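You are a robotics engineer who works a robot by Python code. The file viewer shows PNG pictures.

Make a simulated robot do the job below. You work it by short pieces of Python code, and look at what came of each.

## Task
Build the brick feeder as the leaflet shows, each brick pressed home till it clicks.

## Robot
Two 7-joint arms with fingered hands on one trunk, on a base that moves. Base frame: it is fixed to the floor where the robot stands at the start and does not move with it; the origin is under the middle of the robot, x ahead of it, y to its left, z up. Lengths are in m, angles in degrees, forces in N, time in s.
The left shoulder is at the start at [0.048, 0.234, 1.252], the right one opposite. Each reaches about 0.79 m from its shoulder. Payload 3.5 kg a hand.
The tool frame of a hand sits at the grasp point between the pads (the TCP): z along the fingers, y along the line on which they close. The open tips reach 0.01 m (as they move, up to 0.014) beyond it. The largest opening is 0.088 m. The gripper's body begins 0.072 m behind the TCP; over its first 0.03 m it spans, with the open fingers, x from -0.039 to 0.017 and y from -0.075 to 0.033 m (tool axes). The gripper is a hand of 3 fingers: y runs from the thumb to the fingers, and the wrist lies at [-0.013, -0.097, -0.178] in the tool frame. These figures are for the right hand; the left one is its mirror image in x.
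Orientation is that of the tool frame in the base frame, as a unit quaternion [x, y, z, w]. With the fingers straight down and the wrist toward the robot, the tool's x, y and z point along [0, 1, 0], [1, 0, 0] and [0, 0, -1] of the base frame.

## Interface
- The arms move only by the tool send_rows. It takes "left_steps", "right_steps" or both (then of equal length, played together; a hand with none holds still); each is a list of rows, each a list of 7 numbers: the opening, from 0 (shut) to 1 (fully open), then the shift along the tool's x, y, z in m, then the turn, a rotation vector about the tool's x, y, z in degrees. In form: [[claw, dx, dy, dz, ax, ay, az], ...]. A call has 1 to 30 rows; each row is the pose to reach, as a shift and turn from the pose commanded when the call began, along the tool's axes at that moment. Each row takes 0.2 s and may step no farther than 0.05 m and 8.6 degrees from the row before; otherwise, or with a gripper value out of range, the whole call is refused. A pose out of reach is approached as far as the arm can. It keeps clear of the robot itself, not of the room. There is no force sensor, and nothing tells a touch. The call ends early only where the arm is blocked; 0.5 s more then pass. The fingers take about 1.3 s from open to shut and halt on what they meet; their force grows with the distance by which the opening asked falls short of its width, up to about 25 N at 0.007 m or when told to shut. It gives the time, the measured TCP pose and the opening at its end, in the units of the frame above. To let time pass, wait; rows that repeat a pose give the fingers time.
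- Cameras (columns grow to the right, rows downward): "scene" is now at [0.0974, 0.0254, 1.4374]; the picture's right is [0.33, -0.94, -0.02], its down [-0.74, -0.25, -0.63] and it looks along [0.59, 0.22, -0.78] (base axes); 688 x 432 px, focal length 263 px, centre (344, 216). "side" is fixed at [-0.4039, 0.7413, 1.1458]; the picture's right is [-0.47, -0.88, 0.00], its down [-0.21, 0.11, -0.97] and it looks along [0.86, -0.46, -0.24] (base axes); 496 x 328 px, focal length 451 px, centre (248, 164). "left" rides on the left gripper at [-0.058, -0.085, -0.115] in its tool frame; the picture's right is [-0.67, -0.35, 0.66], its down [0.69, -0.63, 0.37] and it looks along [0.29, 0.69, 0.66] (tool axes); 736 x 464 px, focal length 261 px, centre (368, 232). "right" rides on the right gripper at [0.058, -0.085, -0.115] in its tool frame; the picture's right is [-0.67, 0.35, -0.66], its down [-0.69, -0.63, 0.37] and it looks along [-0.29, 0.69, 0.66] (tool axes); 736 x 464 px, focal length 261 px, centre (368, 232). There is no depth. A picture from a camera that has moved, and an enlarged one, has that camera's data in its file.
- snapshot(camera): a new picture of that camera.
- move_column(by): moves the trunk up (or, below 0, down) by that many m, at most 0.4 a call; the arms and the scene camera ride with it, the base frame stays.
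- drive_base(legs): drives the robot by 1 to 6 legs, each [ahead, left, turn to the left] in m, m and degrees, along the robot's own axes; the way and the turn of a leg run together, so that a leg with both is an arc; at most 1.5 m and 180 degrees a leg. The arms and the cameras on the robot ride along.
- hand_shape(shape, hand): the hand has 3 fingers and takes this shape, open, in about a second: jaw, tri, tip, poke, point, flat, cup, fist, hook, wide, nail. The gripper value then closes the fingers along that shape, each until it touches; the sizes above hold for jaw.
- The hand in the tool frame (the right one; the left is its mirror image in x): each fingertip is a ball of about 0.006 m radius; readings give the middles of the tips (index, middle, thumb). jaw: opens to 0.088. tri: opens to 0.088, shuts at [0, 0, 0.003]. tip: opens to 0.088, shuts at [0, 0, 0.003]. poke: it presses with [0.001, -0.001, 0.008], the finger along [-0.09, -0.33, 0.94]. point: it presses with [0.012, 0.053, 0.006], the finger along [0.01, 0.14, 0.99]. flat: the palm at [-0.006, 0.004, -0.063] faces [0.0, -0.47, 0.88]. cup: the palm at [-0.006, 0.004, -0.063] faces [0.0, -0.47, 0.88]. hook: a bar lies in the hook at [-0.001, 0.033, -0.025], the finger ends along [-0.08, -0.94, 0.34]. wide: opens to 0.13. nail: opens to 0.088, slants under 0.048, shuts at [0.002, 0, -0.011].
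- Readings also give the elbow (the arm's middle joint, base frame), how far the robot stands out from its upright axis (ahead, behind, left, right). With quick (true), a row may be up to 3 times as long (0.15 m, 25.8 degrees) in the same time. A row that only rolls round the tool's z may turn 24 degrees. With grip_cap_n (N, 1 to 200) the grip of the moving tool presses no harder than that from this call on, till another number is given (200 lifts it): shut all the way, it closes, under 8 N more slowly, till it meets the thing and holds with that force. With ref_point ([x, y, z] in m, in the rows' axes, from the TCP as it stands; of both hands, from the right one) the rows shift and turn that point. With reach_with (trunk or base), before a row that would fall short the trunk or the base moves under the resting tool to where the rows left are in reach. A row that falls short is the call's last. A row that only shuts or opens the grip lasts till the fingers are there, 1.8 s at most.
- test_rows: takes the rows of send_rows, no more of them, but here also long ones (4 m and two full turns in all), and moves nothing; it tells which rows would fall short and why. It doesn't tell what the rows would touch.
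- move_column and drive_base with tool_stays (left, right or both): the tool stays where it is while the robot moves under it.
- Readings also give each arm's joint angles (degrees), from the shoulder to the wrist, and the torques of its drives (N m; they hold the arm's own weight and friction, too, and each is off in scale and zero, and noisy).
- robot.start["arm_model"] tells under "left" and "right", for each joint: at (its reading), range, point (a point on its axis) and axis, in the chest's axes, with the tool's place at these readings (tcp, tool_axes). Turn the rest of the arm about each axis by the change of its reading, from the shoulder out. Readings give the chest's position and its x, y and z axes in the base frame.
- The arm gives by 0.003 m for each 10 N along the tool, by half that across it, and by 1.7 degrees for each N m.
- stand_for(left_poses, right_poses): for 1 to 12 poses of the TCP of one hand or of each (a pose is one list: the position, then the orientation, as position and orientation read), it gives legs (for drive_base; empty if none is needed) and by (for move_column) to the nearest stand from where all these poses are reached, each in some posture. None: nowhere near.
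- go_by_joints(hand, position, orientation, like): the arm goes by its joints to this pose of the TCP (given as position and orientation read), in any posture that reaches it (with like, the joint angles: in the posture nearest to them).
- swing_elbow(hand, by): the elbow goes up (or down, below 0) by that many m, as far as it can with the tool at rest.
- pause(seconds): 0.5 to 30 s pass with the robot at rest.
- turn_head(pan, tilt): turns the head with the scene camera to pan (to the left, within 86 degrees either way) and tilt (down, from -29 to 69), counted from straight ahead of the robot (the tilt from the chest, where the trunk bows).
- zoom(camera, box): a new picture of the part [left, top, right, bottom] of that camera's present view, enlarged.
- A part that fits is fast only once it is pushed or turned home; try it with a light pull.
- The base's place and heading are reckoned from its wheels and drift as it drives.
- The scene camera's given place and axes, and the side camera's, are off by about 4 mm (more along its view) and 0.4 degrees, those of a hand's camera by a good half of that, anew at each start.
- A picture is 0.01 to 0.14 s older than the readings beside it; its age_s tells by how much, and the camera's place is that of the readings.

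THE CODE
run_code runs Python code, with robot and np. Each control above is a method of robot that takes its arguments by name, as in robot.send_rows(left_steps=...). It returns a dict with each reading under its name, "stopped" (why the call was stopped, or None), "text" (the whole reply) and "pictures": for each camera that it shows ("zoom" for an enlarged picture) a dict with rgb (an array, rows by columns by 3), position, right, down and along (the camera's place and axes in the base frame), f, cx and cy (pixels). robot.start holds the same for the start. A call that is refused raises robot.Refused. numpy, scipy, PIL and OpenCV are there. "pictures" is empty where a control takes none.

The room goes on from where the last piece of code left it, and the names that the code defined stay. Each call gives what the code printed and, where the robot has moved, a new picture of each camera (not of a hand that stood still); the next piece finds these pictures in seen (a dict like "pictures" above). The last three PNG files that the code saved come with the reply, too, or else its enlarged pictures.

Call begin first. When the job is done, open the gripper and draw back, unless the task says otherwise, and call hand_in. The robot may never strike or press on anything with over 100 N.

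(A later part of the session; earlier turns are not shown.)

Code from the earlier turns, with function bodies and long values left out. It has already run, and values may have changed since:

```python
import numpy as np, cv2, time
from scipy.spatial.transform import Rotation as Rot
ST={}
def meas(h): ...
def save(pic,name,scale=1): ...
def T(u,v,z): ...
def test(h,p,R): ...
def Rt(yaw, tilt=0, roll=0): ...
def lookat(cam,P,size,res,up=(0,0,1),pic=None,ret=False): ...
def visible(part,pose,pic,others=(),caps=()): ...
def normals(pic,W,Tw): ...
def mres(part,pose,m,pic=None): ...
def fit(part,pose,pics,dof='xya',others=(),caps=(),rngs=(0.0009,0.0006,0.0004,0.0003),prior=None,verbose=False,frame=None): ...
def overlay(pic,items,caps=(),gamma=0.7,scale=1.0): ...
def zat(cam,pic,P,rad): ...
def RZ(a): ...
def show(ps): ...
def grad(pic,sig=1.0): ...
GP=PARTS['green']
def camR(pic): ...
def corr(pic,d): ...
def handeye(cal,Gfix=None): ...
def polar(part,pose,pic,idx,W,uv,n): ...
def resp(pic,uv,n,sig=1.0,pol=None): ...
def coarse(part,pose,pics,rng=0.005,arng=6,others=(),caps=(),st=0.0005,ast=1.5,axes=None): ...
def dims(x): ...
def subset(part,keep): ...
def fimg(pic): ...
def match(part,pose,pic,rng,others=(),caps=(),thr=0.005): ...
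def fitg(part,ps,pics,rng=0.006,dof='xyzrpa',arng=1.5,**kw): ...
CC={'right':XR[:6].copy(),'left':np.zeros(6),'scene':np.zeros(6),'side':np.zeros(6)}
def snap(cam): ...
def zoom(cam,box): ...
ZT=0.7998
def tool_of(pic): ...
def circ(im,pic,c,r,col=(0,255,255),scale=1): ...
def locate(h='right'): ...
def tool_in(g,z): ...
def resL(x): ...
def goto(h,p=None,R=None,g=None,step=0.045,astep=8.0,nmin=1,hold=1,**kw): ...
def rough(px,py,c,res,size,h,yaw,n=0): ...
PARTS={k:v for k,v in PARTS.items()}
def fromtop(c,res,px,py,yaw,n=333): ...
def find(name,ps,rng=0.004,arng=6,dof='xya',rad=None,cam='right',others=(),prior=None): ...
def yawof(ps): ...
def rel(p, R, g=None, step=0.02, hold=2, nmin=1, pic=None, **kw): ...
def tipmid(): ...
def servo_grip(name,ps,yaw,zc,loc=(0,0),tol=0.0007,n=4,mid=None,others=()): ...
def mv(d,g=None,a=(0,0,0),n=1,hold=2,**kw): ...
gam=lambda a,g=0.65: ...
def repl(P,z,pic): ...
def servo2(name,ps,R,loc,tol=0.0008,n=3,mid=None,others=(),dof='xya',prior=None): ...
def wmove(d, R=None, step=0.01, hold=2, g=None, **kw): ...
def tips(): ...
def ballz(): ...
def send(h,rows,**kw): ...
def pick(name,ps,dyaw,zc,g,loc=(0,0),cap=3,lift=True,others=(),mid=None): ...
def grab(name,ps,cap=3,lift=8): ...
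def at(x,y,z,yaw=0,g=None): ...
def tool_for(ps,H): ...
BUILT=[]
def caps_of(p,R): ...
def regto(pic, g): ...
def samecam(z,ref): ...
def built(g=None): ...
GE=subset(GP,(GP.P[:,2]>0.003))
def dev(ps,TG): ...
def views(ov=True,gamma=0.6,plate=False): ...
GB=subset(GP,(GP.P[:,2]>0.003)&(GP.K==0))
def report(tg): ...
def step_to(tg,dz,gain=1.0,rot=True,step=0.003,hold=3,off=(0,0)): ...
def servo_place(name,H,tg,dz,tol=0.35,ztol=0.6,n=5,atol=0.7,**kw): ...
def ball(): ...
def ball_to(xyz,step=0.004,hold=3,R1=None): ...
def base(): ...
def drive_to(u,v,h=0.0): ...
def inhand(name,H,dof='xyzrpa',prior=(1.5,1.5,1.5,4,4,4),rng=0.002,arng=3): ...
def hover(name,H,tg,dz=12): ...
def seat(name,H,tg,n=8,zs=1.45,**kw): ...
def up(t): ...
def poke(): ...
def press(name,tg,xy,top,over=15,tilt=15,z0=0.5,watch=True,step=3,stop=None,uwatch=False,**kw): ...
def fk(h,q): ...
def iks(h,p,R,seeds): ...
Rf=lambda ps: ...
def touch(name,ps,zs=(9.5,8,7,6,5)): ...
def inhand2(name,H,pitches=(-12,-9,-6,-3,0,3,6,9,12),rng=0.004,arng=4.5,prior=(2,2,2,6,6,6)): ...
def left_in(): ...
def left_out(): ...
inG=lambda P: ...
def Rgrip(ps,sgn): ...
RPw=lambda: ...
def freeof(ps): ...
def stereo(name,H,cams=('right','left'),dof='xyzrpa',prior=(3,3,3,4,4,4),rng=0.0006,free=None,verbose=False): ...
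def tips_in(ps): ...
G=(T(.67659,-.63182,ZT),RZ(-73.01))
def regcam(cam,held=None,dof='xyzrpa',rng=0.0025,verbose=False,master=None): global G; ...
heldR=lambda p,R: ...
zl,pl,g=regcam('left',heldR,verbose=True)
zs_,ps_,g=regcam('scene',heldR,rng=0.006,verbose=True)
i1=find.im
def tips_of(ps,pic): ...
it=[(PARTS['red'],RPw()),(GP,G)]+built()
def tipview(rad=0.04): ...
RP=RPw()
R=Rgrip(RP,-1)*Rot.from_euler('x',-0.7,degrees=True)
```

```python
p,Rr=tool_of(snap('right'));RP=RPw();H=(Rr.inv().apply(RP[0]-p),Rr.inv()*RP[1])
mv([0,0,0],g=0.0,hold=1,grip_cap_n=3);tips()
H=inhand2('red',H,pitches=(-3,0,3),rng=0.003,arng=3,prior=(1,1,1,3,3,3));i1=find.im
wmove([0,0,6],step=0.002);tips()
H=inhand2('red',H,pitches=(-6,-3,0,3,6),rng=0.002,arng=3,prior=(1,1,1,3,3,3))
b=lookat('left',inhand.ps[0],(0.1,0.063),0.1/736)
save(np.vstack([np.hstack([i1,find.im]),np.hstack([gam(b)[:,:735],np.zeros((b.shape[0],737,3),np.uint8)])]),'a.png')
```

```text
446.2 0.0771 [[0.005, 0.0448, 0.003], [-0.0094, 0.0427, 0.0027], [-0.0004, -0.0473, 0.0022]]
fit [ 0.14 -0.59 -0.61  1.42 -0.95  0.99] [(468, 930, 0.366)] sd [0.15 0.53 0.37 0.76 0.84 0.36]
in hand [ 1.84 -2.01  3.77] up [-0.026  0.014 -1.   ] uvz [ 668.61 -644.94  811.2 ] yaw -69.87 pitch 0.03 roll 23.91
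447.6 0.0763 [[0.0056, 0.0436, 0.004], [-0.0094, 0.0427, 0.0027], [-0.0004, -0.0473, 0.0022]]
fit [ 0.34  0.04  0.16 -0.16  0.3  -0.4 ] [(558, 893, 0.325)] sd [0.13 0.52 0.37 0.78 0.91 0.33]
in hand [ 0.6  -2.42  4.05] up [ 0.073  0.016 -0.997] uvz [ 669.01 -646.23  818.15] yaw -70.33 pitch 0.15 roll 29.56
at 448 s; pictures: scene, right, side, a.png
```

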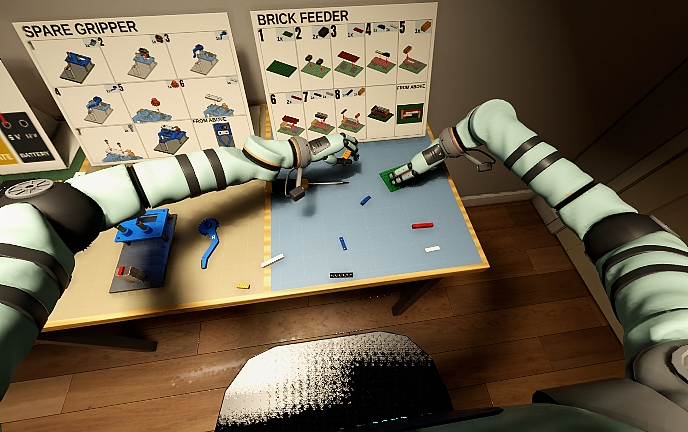

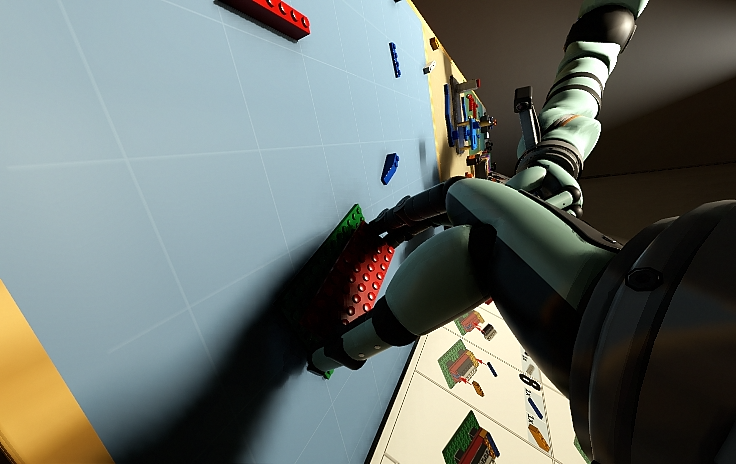

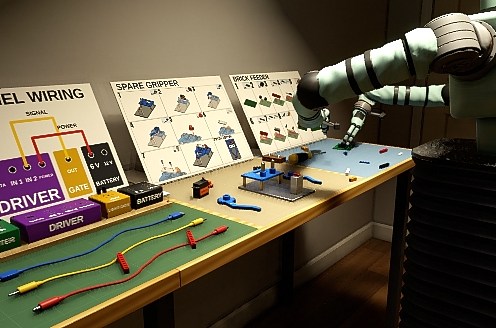

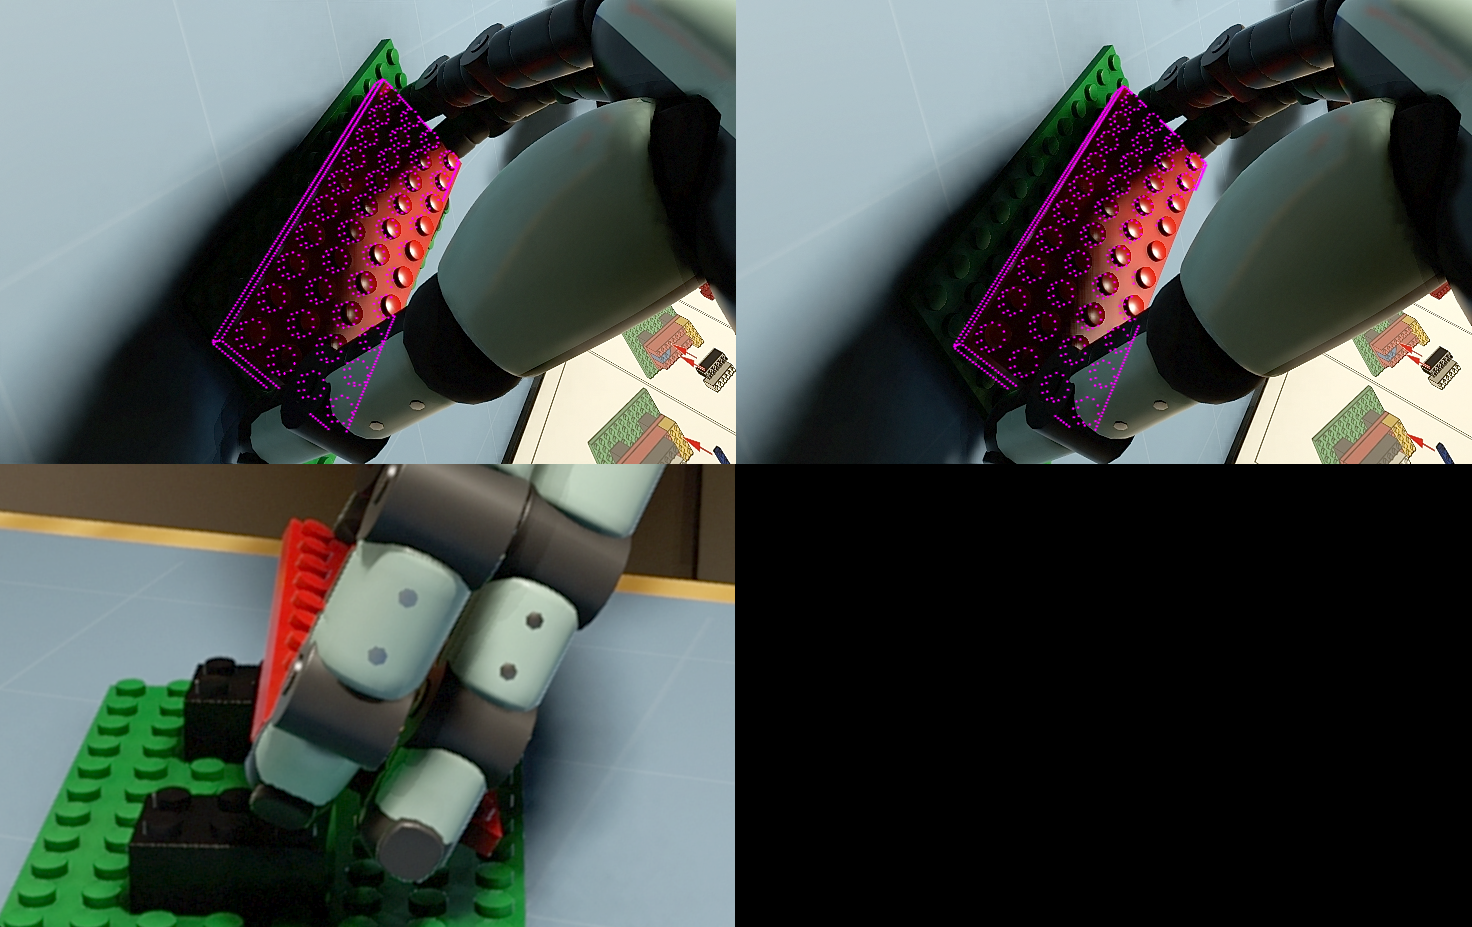

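```python
tg=(0,0,12.8,0)
wmove([0,0,8],step=0.004,hold=0)
p,R=tool_for(at(*tg),H);print(test('right',p,R)[:60])
goto('right',p+[0,0,0.018],R,step=0.004,astep=4,hold=0);goto('right',p+[0,0,0.009],R,step=0.004,hold=2);tips();print(ST['right_joint angles'])
H=inhand2('red',H,pitches=(-6,-3,0,3,6),rng=0.002,arng=3,prior=(1,1,1,3,3,3))
H=stereo('red',H,rng=0.0009);report(tg)
save(np.vstack([views(plate=True),views(False)]),'a.png')
```

```text
every row is in reach
right fingertips at the last pose, as 
451.7 0.0762 [[0.0042, 0.0447, 0.0036], [-0.0102, 0.0422, 0.0034], [0.0001, -0.0472, 0.0021]]
[63.0, 39.9, -46.0, 50.4, 136.9, -108.4, -57.4]
fit [-0.22  0.01 -0.01 -0.66 -0.45 -0.19] [(777, 907, 0.106)] sd [0.12 0.37 0.47 0.52 0.51 0.16]
in hand [ 0.62 -1.87  3.97] up [ 0.019  0.03  -0.999] uvz [ 676.77 -630.33  820.42] yaw -73.11 pitch -0.88 roll -2.83
dev [-1.91 -0.22  8.53] rot [-3.17 -0.91  0.09] | hand [ 0.53 -1.88  4.06] [0.11, 0.2] j1 15.2 j6 0.14
at 452 s; pictures: scene, right, side, a.png
```

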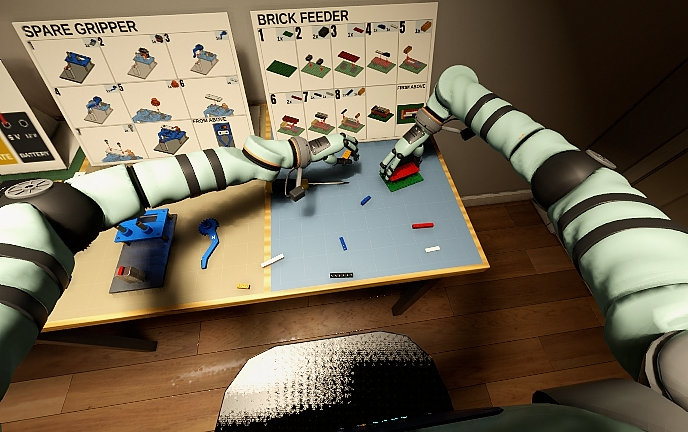

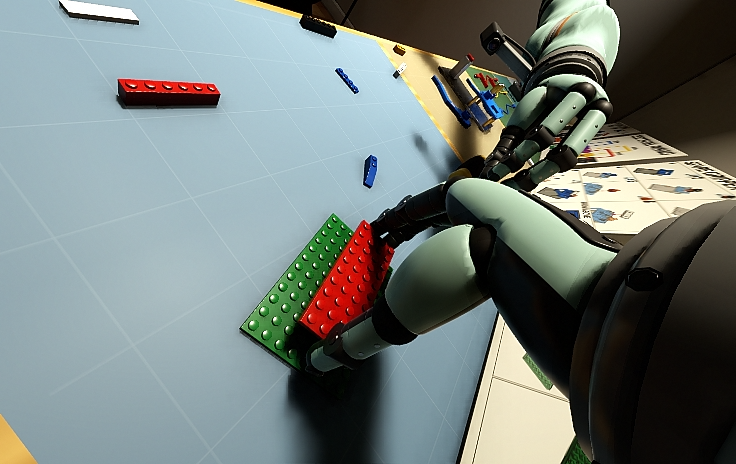

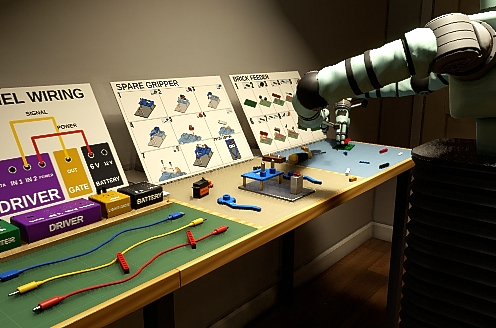

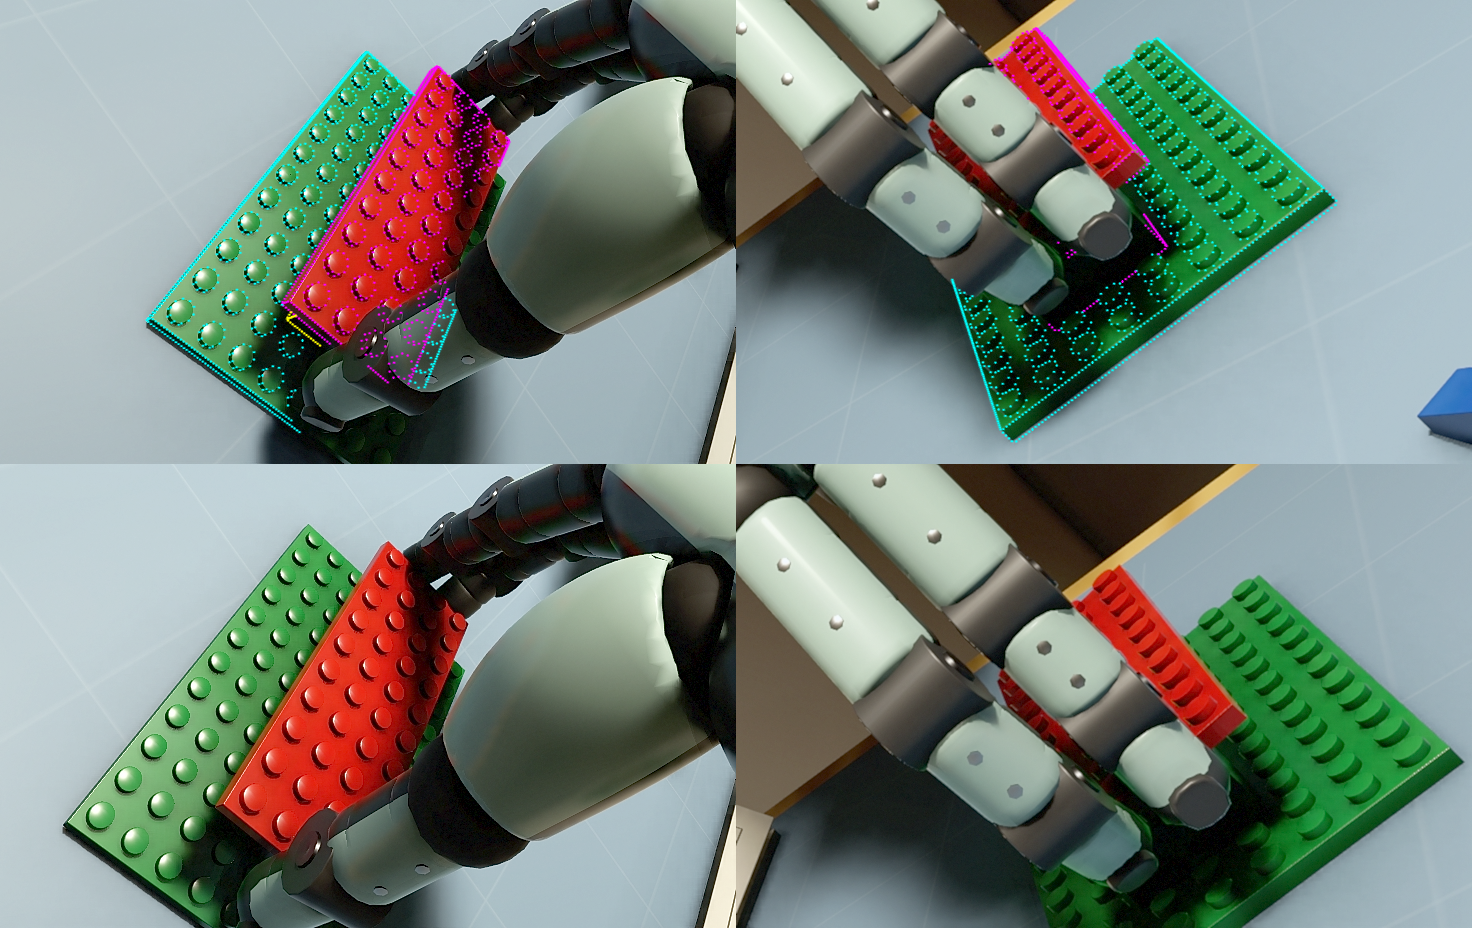

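```python
H=servo_place('red',H,tg,3.6,tol=0.6,ztol=0.8,n=3,atol=0.5)
H,ok=seat('red',H,tg,n=9)
tips()
save(np.vstack([views(),views(False)]),'a.png')
```

```text
dev [-1.91 -0.22  8.53] rot [-3.17 -0.91  0.09] | hand [ 0.53 -1.88  4.06] [0.11, 0.2] j1 15.2 j6 0.14
dev [0.4  0.23 4.21] rot [-0.92  0.    0.7 ] | hand [ 0.1  -1.89  3.76] [0.09, 0.14] j1 14.8 j6 0.08
base now uvz [ 677.56 -633.39  799.8 ] yaw -73.32 pitch 0.00 roll 0.00
dev [-0.84 -1.04  4.26] rot [ 0.1   0.22 -0.43] | hand [ 0.6  -1.83  3.98] [0.09, 0.14] j1 14.8 j6 0.13
dev [-0.66 -0.11  3.58] rot [ 0.1   0.21 -0.49] | hand [ 0.62 -1.92  3.9 ] [0.09, 0.16] j1 14.2 j6 0.13
dev [0.51 0.46 2.78] rot [ 0.05  0.21 -0.51] | hand [ 0.58 -1.85  3.97] [0.09, 0.16] j1 14.6 j6 0.13
dev [-0.27  0.18  1.87] rot [ 0.16  0.21 -0.52] | hand [ 0.6  -1.92  3.93] [0.09, 0.17] j1 14.6 j6 0.12
base now uvz [ 678.31 -632.67  799.8 ] yaw -73.92 pitch 0.00 roll 0.00
dev [ 0.04 -0.19  1.46] rot [-0.03  0.05  0.02] | hand [ 0.55 -1.88  3.58] [0.1, 0.16] j1 14.2 j6 0.08
dev [ 0.05 -0.21  1.43] rot [-0.11  0.06  0.03] | hand [ 0.58 -1.88  3.6 ] [0.1, 0.13] j1 14.3 j6 0.12
seated
458.3 0.0756 [[0.0047, 0.0445, 0.0038], [-0.0102, 0.0422, 0.0034], [-0.0002, -0.0467, 0.0021]]
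at 458 s; pictures: scene, right, side, a.png
```

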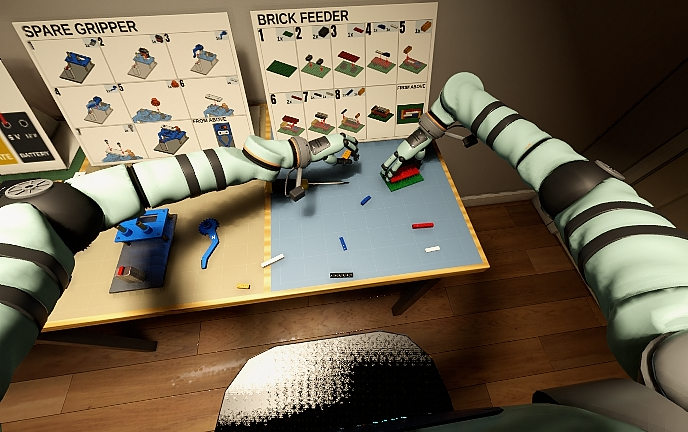

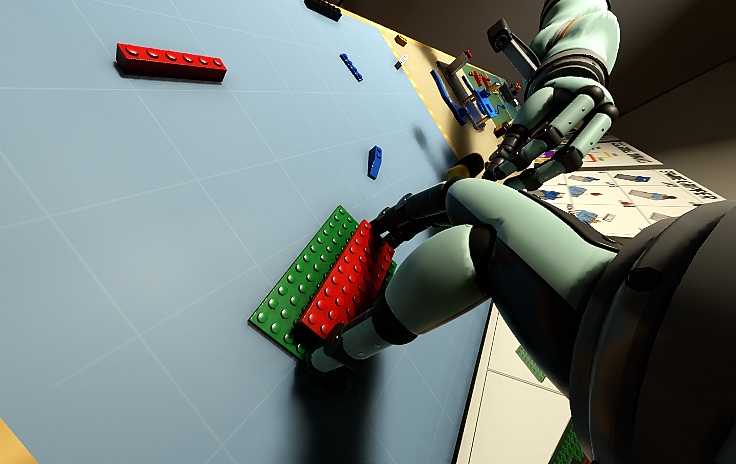

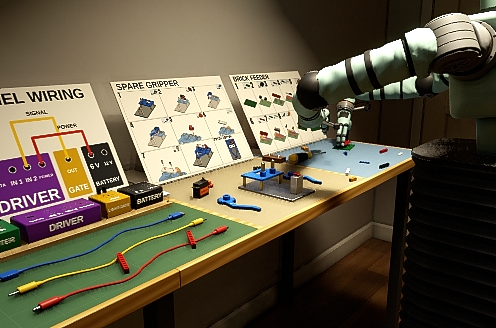

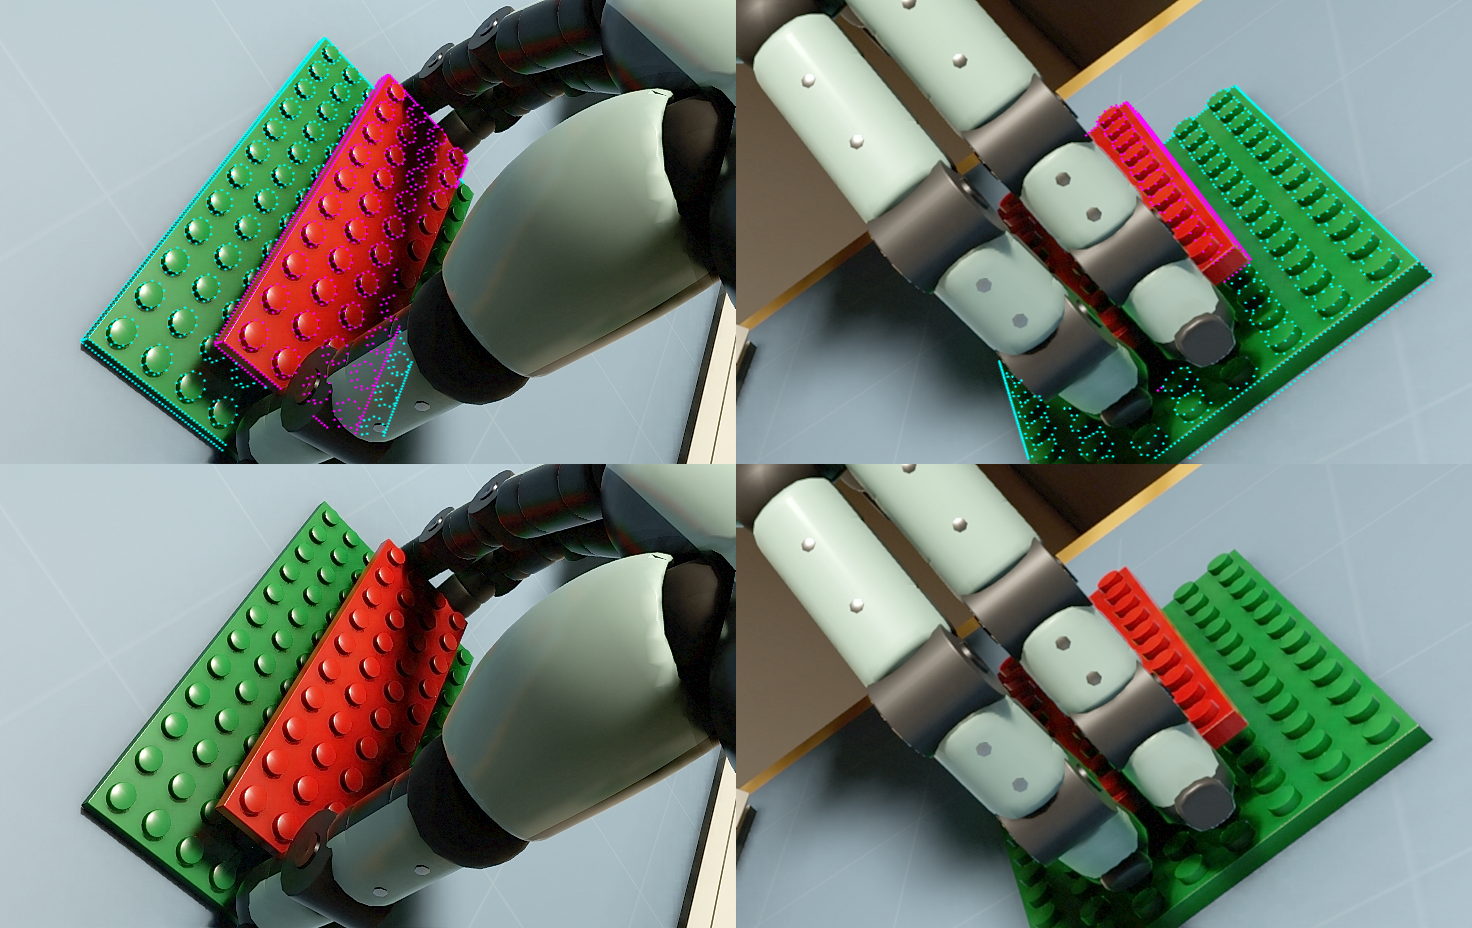

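```python
mv([0,0,0],g=1.0,hold=1);tips()
mv([0,-0.5,-4],n=3,hold=0);mv([0,0,-40],n=6,hold=0)
goto('right',at(10,0,70)[0],Rt(yawof(G)+90,15),hold=0)
poke();print(ST['right_joint angles'])
stereo('red',None,free=up(tg));report(tg)
save(views(),'a.png')
```

```text
463.7 0.0824 [[0.0049, 0.0491, 0.0032], [-0.0101, 0.0496, 0.0037], [0.0001, -0.0506, 0.0006]]
[32.5, 55.7, -31.1, 110.2, 48.7, -60.7, 52.7]
base now uvz [ 676.91 -634.39  799.8 ] yaw -73.53 pitch 0.00 roll 0.00
dev [-0.17 -0.17  1.66] rot [ 0.32 -0.05 -0.14] | hand [ 10.09 -14.4   52.36] [0.08, 0.16] j1 9.4 j6 0.25
at 472 s; pictures: scene, right, side, a.png
```

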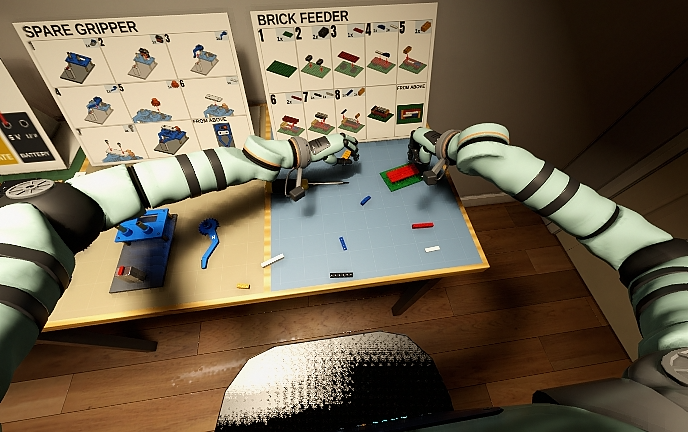

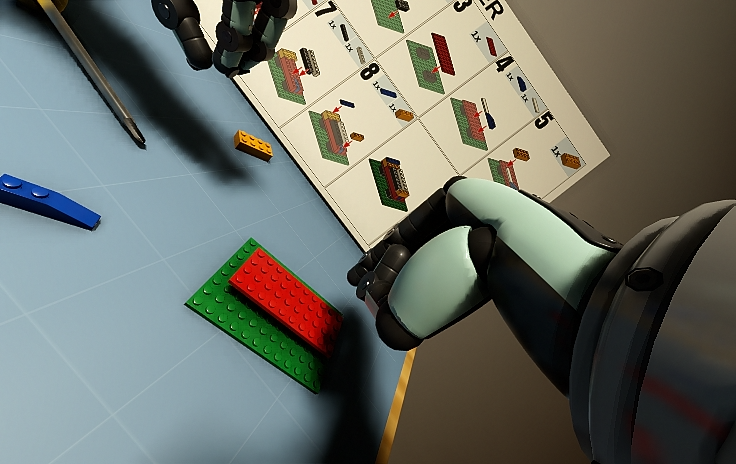

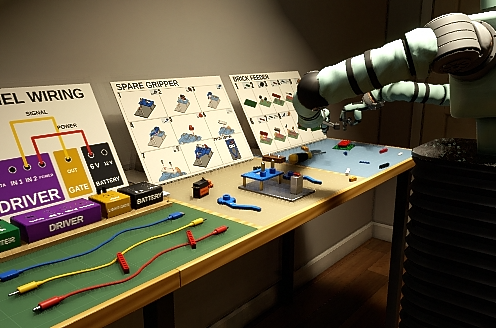

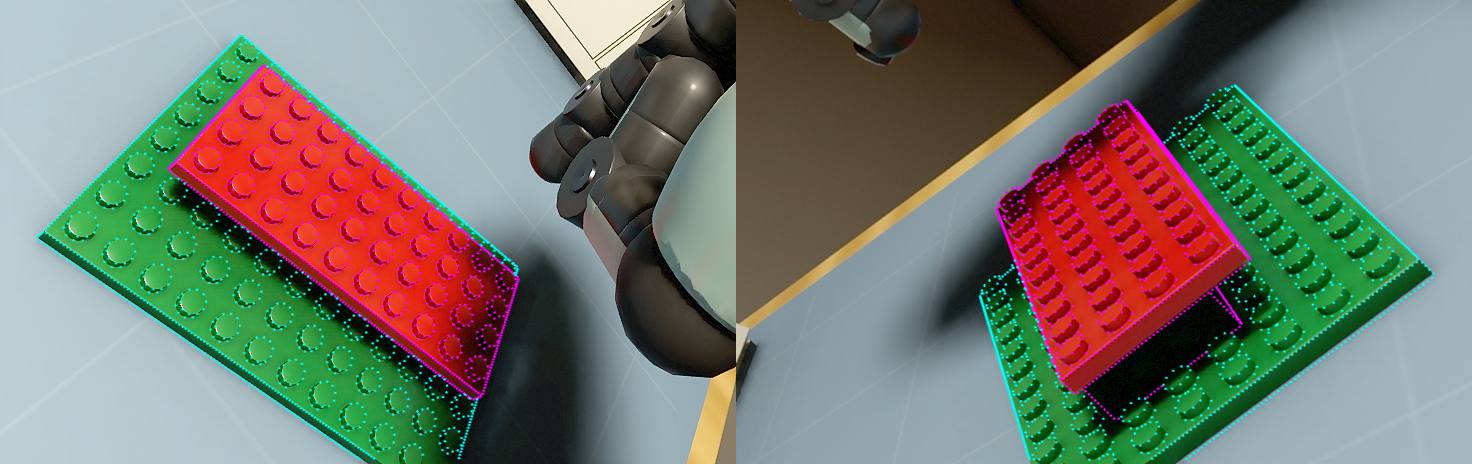

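```python
d,a=press('red',tg,(24,0),18.6,over=13,z0=1.5,tilt=22,step=3.3)
i1=press.im
d,a=press('red',tg,(-24,8),18.4,over=13,z0=float(d[2]),tilt=22,step=3.3)
save(np.vstack([i1,press.im]),'a.png')
```

```text
ball [23.82  0.24 27.11]
dev [-0.08 -0.11  1.53] rot [ 0.46  0.2  -0.16] | hand [25.04 -3.17 10.9 ] [0.1, 0.16] j1 6.4 j6 -0.23
     over 3.3 ball [23.06 -0.56 24.29] [0.0019, 0.0001, 0.0015]
dev [-0.09 -0.06  1.94] rot [-0.04  1.43 -0.19] | hand [25.11 -3.5  10.61] [0.1, 0.15] j1 3.2 j6 -0.68
     over 6.6 ball [23.29  0.7  24.3 ] [0.0017, 0.0008, 0.0021]
dev [0.07 0.37 1.74] rot [ 3.    1.25 -1.23] | hand [24.95 -2.08 10.41] [0.32, 0.25] j1 1.0 j6 -1.12
     over 9.9 ball [22.51  0.03 22.69] [0.0025, 0.0007, 0.0028]
dev [-0.09 -0.09  0.97] rot [ 0.72  1.49 -0.17] | hand [24.96 -2.94 10.33] [0.1, 0.15] j1 -1.8 j6 -1.71
     over 13.0 ball [22.34  0.38 22.18] [0.0025, 0.0007, 0.0028]
base now uvz [ 678.93 -634.46  799.8 ] yaw -72.48 pitch 0.00 roll 0.00
dev [-0.11 -0.11  0.91] rot [ 0.66  1.45 -0.09] | hand [24.47 -3.59 17.02] [0.09, 0.15] j1 8.6 j6 0.32
ball [-23.55   8.05  27.  ]
dev [-1.69 -0.43  1.67] rot [ 1.6   0.85 -0.33] | hand [-20.1  -12.1    7.22] [0.16, 0.21] j1 5.2 j6 -0.43
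     over 3.3 ball [-23.5    7.18  23.72] [0.0017, -0.0015, 0.0016]
dev [-0.03  0.27  0.8 ] rot [0.32 1.09 0.36] | hand [-22.25 -10.21   8.85] [0.12, 0.17] j1 2.4 j6 -1.14
     over 6.6 ball [-22.8    8.97  23.82] [0.0005, 0.0018, 0.0028]
dev [-0.36 -0.05  1.07] rot [-1.95  0.06  0.54] | hand [-21.59 -11.01   7.26] [0.17, 0.18] j1 -1.1 j6 -1.80
     over 9.9 ball [-23.98   9.54  23.66] [0.002, 0.0017, 0.002]
dev [-1.69 -0.47  1.71] rot [-0.97 -0.53 -0.22] | hand [-20.53 -12.88   6.  ] [0.22, 0.26] j1 -5.8 j6 -2.08
     over 13.0 ball [-24.03   9.67  22.68] [0.0018, -0.0003, 0.0025]
base now uvz [ 673.07 -636.84  799.8 ] yaw -75.57 pitch 0.00 roll 0.00
dev [-0.82 -0.35  1.09] rot [-2.22  0.02  0.46] | hand [-20.05 -19.38   8.45] [0.19, 0.17] j1 8.7 j6 0.30
at 499 s; pictures: scene, right, side, a.png
```

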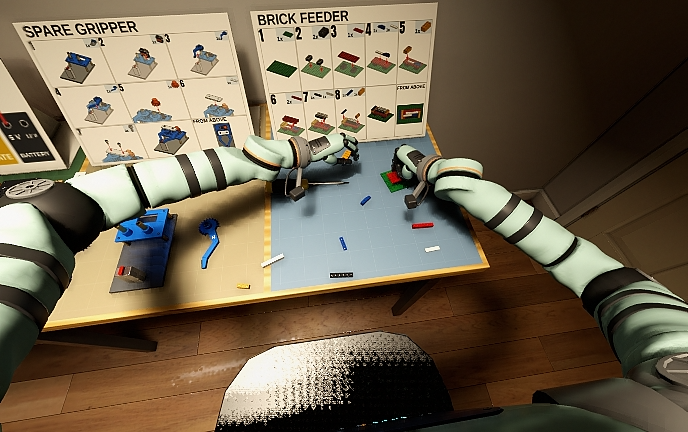

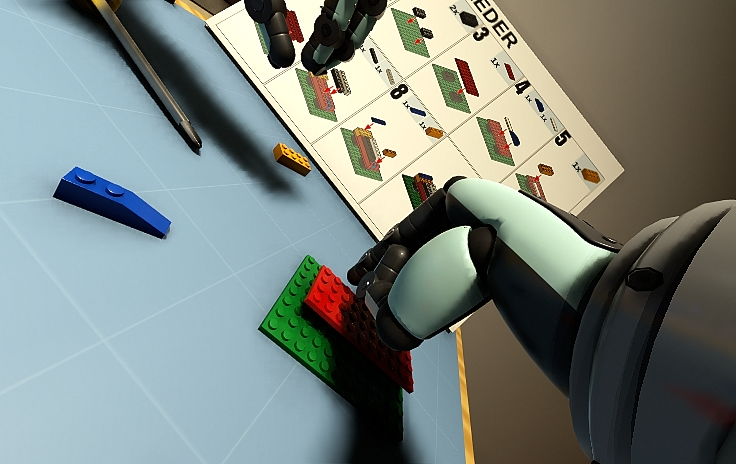

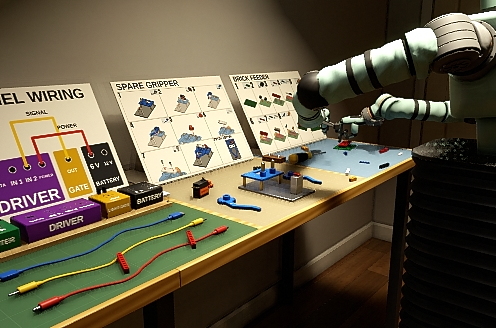

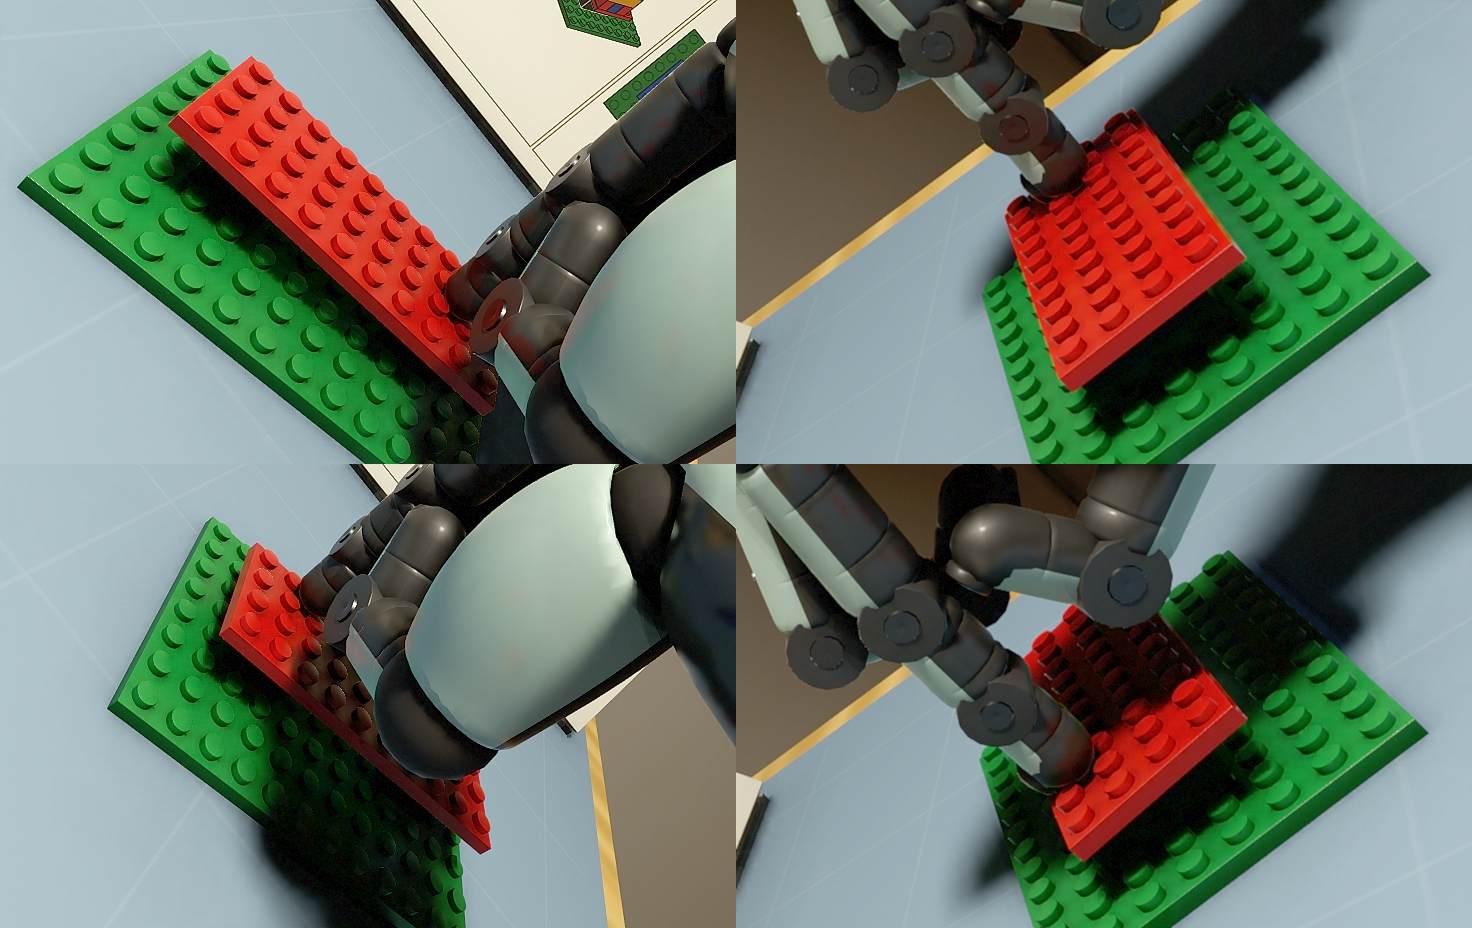

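```python
def viewpose(h=75):
    p,R=meas('right')
    if p[2]<ZT+h*0.001-0.012: wmove([0,0,(ZT+h*0.001-p[2])*1000],step=0.015,hold=0)
    goto('right',at(55,0,h)[0],Rt(yawof(G)+90,12),hold=3)
def score(q,ps,zs,oth,caps):
    s=0
    for z in zs:
        idx=visible(q,ps,z,oth,caps)
        if len(idx)<5: continue
        W=ps[1].apply(q.P[idx])+ps[0];uv,n=normals(z,W,ps[1].apply(q.T[idx]));r=resp(z,uv,n,1.0,polar(q,ps,z,idx,W,uv,n))
        w=np.where(q.K[idx]==0,1,0.4);s+=(np.minimum(r,0.12)**0.7*w).sum()/w.sum()
    return s
def check(name,tg,cams=('right','left'),quiet=False,dof='zrp'):
    q=PARTS[name];held=lambda p,R:(q,at(tg[0],tg[1],tg[2]+0.5,tg[3]))
    Z=[regcam(c,held) for c in cams];p,R=tool_of(Z[0][0]);caps=caps_of(p,R);ps=held(p,R)[1]
    zs=[samecam(zat(c,z[1],ps[0]+[0,0,q.h/2],np.hypot(q.a,q.b)+0.006),z[0]) for c,z in zip(cams,Z)];oth=[(GP,G)]+built();best=(-1,None)
    cand=[]
    for dz in(0,0.5,1,1.5):
        for lx in(-0.7,0,0.7):
            for ly in(-0.5,0,0.5):
                if abs(lx)+abs(ly)>min(dz,1.9-dz)+0.45: continue
                T0=at(tg[0],tg[1],tg[2]+dz,tg[3]);g=(T0[0],T0[1]*Rot.from_rotvec([ly*0.001/max(q.b,0.008),lx*0.001/max(q.a,0.008),0]))
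                cand.append((score(q,g,zs,oth,caps),g))
    cand.sort(key=lambda t:-t[0])
    for s,g in cand[:2]:
        g=fit(q,g,zs,dof,others=oth,caps=caps,rngs=(0.0006,0.0005,0.0004,0.0003),prior=(3,4,4) if dof=='zrp' else None,frame=G[1]);s=score(q,g,zs,oth,caps)
        if s>best[0]: best=(s,g,[round(float(np.median(abs(mres(q,g,m)))/m['k']),2) for m in fit.ms])
    ps=best[1];stereo.q=best[2];stereo.Z=Z;stereo.zs=zs;stereo.ps=ps;stereo.tool=(p,R);stereo.caps=caps;stereo.items=[(q,ps)]+oth
    a,b=q.a-0.004,q.b-0.004;cs=[inG(ps[0]+ps[1].apply([sx*a,sy*b,0])) for sx in(-1,1) for sy in((-1,1) if b>0.001 else (0,))]
    print('check',name,'gap',' '.join('(%d,%d):%.2f'%(round(c[0]),round(c[1]),c[2]-tg[2]) for c in cs),stereo.q)
    return np.array([c[2]-tg[2] for c in cs])
viewpose();check('red',tg)
save(np.vstack([views(),views(False)]),'a.png')
```

```text
check red gap (-36,-12):1.13 (-36,12):0.23 (36,-12):1.30 (36,12):0.40 [0.07, 0.1]
at 502 s; pictures: scene, right, side, a.png
```

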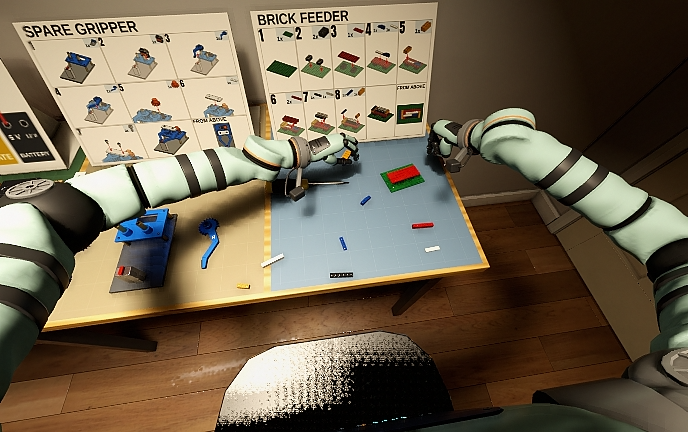

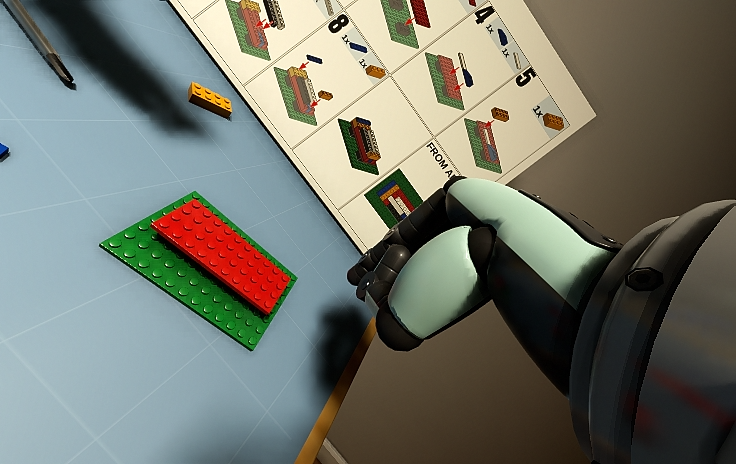

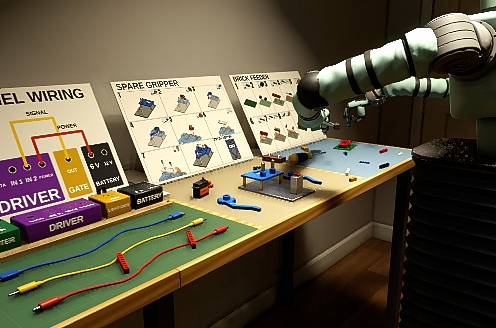

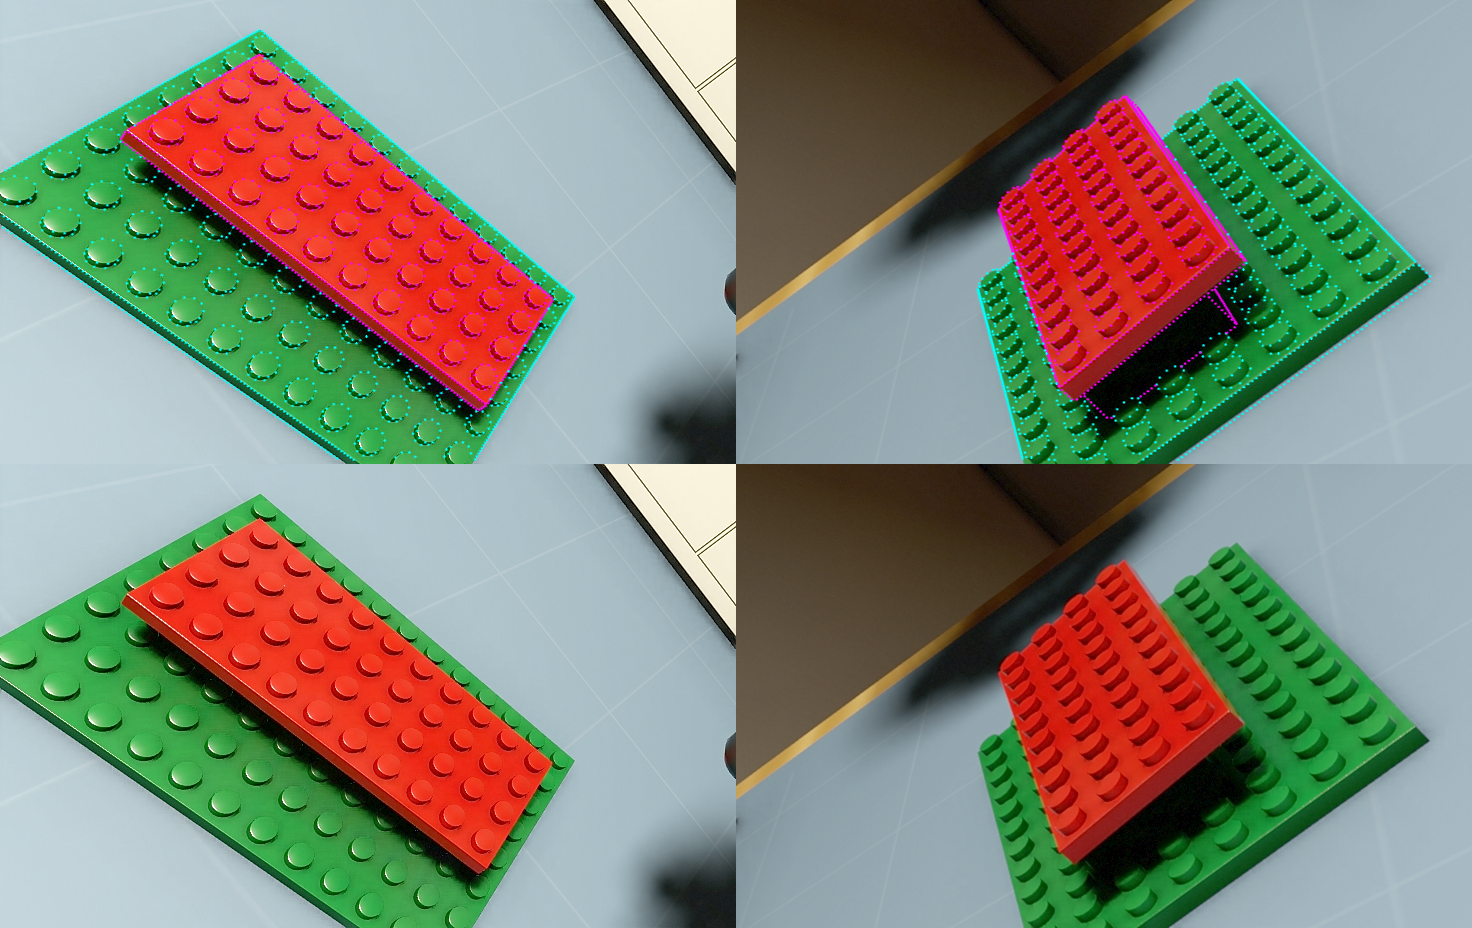

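```python
def force(t0,h='right'):
    q=np.array(ST[h+'_joint angles']);p0=fk(h,q)[0];J=np.array([(fk(h,q+e*0.1)[0]-p0)/np.radians(0.1) for e in np.eye(7)])
    w=1/np.array([1,0.8,0.7,0.5,0.25,0.15,0.1]);dt=np.array(ST[h+'_joint torques'])-t0
    return G[1].inv().apply(np.linalg.lstsq(J*w[:,None],dt*w,rcond=None)[0])
def reg():
    z=regcam('right',CUR[0]);stereo.tool=tool_of(z[0]);return z
CUR=[None]
def push(xy,top,over=13,tilt=22,step=3.3,fmax=42,yaw=0):
    reg();b=ball()
    if b[2]<top+8: ball_to((b[0],b[1],top+11),R1=stereo.tool[1]);reg()
    for i in range(4):
        b=ball()
        if i and np.hypot(b[0]-xy[0],b[1]-xy[1])<0.8 and abs(b[2]-top-9)<1.8: break
        ball_to((xy[0],xy[1],top+9+(3 if i==0 else 0)),R1=Rt(yawof(G)+90+yaw,tilt),step=0.008);reg()
    b0=ball();gap=b0[2]-6-top;tot=0;Rw=stereo.tool[1].inv();t0=np.array(ST['right_joint torques']);log=[]
    while tot<gap+over-0.01:
        s=min(step+(gap if tot==0 else 0),gap+over-tot);mv(Rw.apply([0,0,-s]),n=max(1,int(s/1.0)),hold=2);tot+=s
        F=force(t0);t=np.array(ST['right_fingertips'][0])*1000;log.append('%.0fmm:%.0fN(tip %.0f,%.0f)'%(tot-gap,-F[2],t[0],t[1]))
        if -F[2]>fmax or abs(t[1])>4.5 or abs(t[0]-1.5)>4: break
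    mv([0,0,0],hold=1);push.im=lookat('left',at(xy[0],xy[1],top)[0],(0.08,0.05),0.08/736)
    mv(Rw.apply([0,0,tot+3]),n=int(np.ceil((tot+3)/1.0)),hold=1)
    print('push',xy,np.round(b0,1),' '.join(log))
CUR[0]=lambda p,R:(PARTS['red'],at(0,0,13.3,0))
push((24,-1.5),18.4,over=14);push((-24,-1.5),18.4,over=14)
viewpose();check('red',tg)
save(views(),'a.png')
```

```text
base now uvz [ 673.3 -634.9  799.8] yaw -75.29 pitch 0.00 roll 0.00
push (24, -1.5) [24.4 -1.2 27.1] 3mm:6N(tip 2,1) 7mm:12N(tip 2,1) 10mm:15N(tip 2,1) 13mm:20N(tip 2,1) 14mm:21N(tip 2,1)
base now uvz [ 675.25 -635.46  799.8 ] yaw -74.92 pitch 0.00 roll 0.00
push (-24, -1.5) [-23.6  -1.1  27. ] 3mm:3N(tip 3,-1) 7mm:10N(tip 2,3) 10mm:17N(tip 2,3) 13mm:22N(tip 2,2) 14mm:24N(tip 2,2)
check red gap (-36,-12):-0.08 (-36,12):0.12 (36,-12):0.06 (36,12):0.26 [0.07, 0.1]
at 533 s; pictures: scene, right, side, a.png
```

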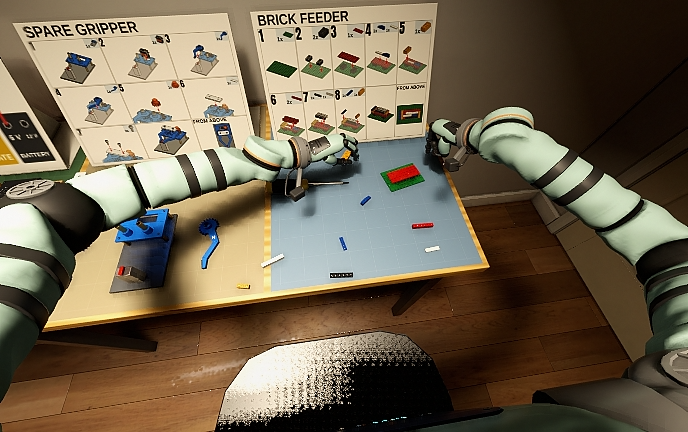

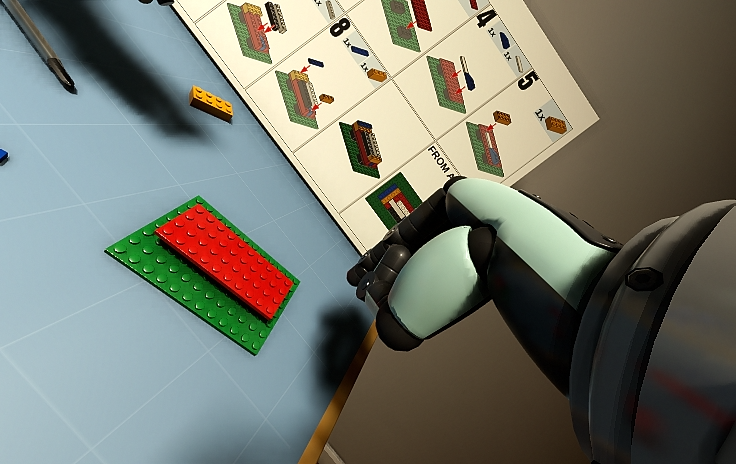

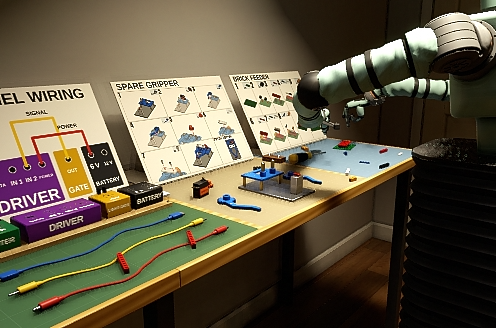

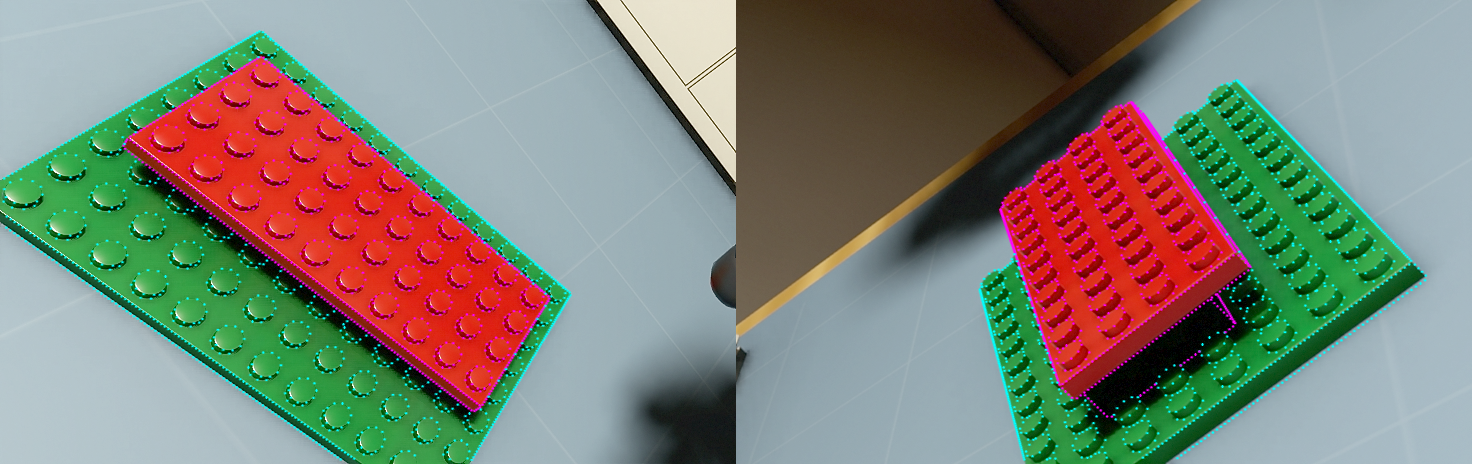

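```python
CUR[0]=lambda p,R:(PARTS['red'],at(0,0,12.8,0))
push((24,7),17.7,over=16);push((-24,7),17.7,over=16)
viewpose();check('red',tg)
check('red',tg,dof='xyzrpa');print(dev(stereo.ps,at(*tg)))
```

```text
push (24, 7) [23.9  7.1 26. ] 3mm:4N(tip 2,1) 7mm:9N(tip 2,2) 10mm:15N(tip 2,0) 13mm:23N(tip 2,1) 16mm:27N(tip 2,1)
base now uvz [ 677.29 -638.03  799.8 ] yaw -74.70 pitch 0.00 roll 0.00
push (-24, 7) [-24.3   7.1  26.5] 3mm:4N(tip 2,1) 7mm:13N(tip 2,1) 10mm:19N(tip 2,1) 13mm:22N(tip 2,1) 16mm:30N(tip 2,1)
base now uvz [ 680.74 -636.94  799.8 ] yaw -74.57 pitch 0.00 roll 0.00
check red gap (-36,-12):-0.01 (-36,12):0.09 (36,-12):0.16 (36,12):0.26 [0.08, 0.11]
check red gap (-36,-12):-0.03 (-36,12):0.09 (36,-12):0.17 (36,12):0.29 [0.06, 0.1]
(array([-0.069 ,  0.0117,  0.13  ]), array([ 0.2846, -0.1655, -0.072 ]))
at 564 s; pictures: scene, side, 1649_zoom.png, 1651_zoom.png, 1652_zoom.png
```

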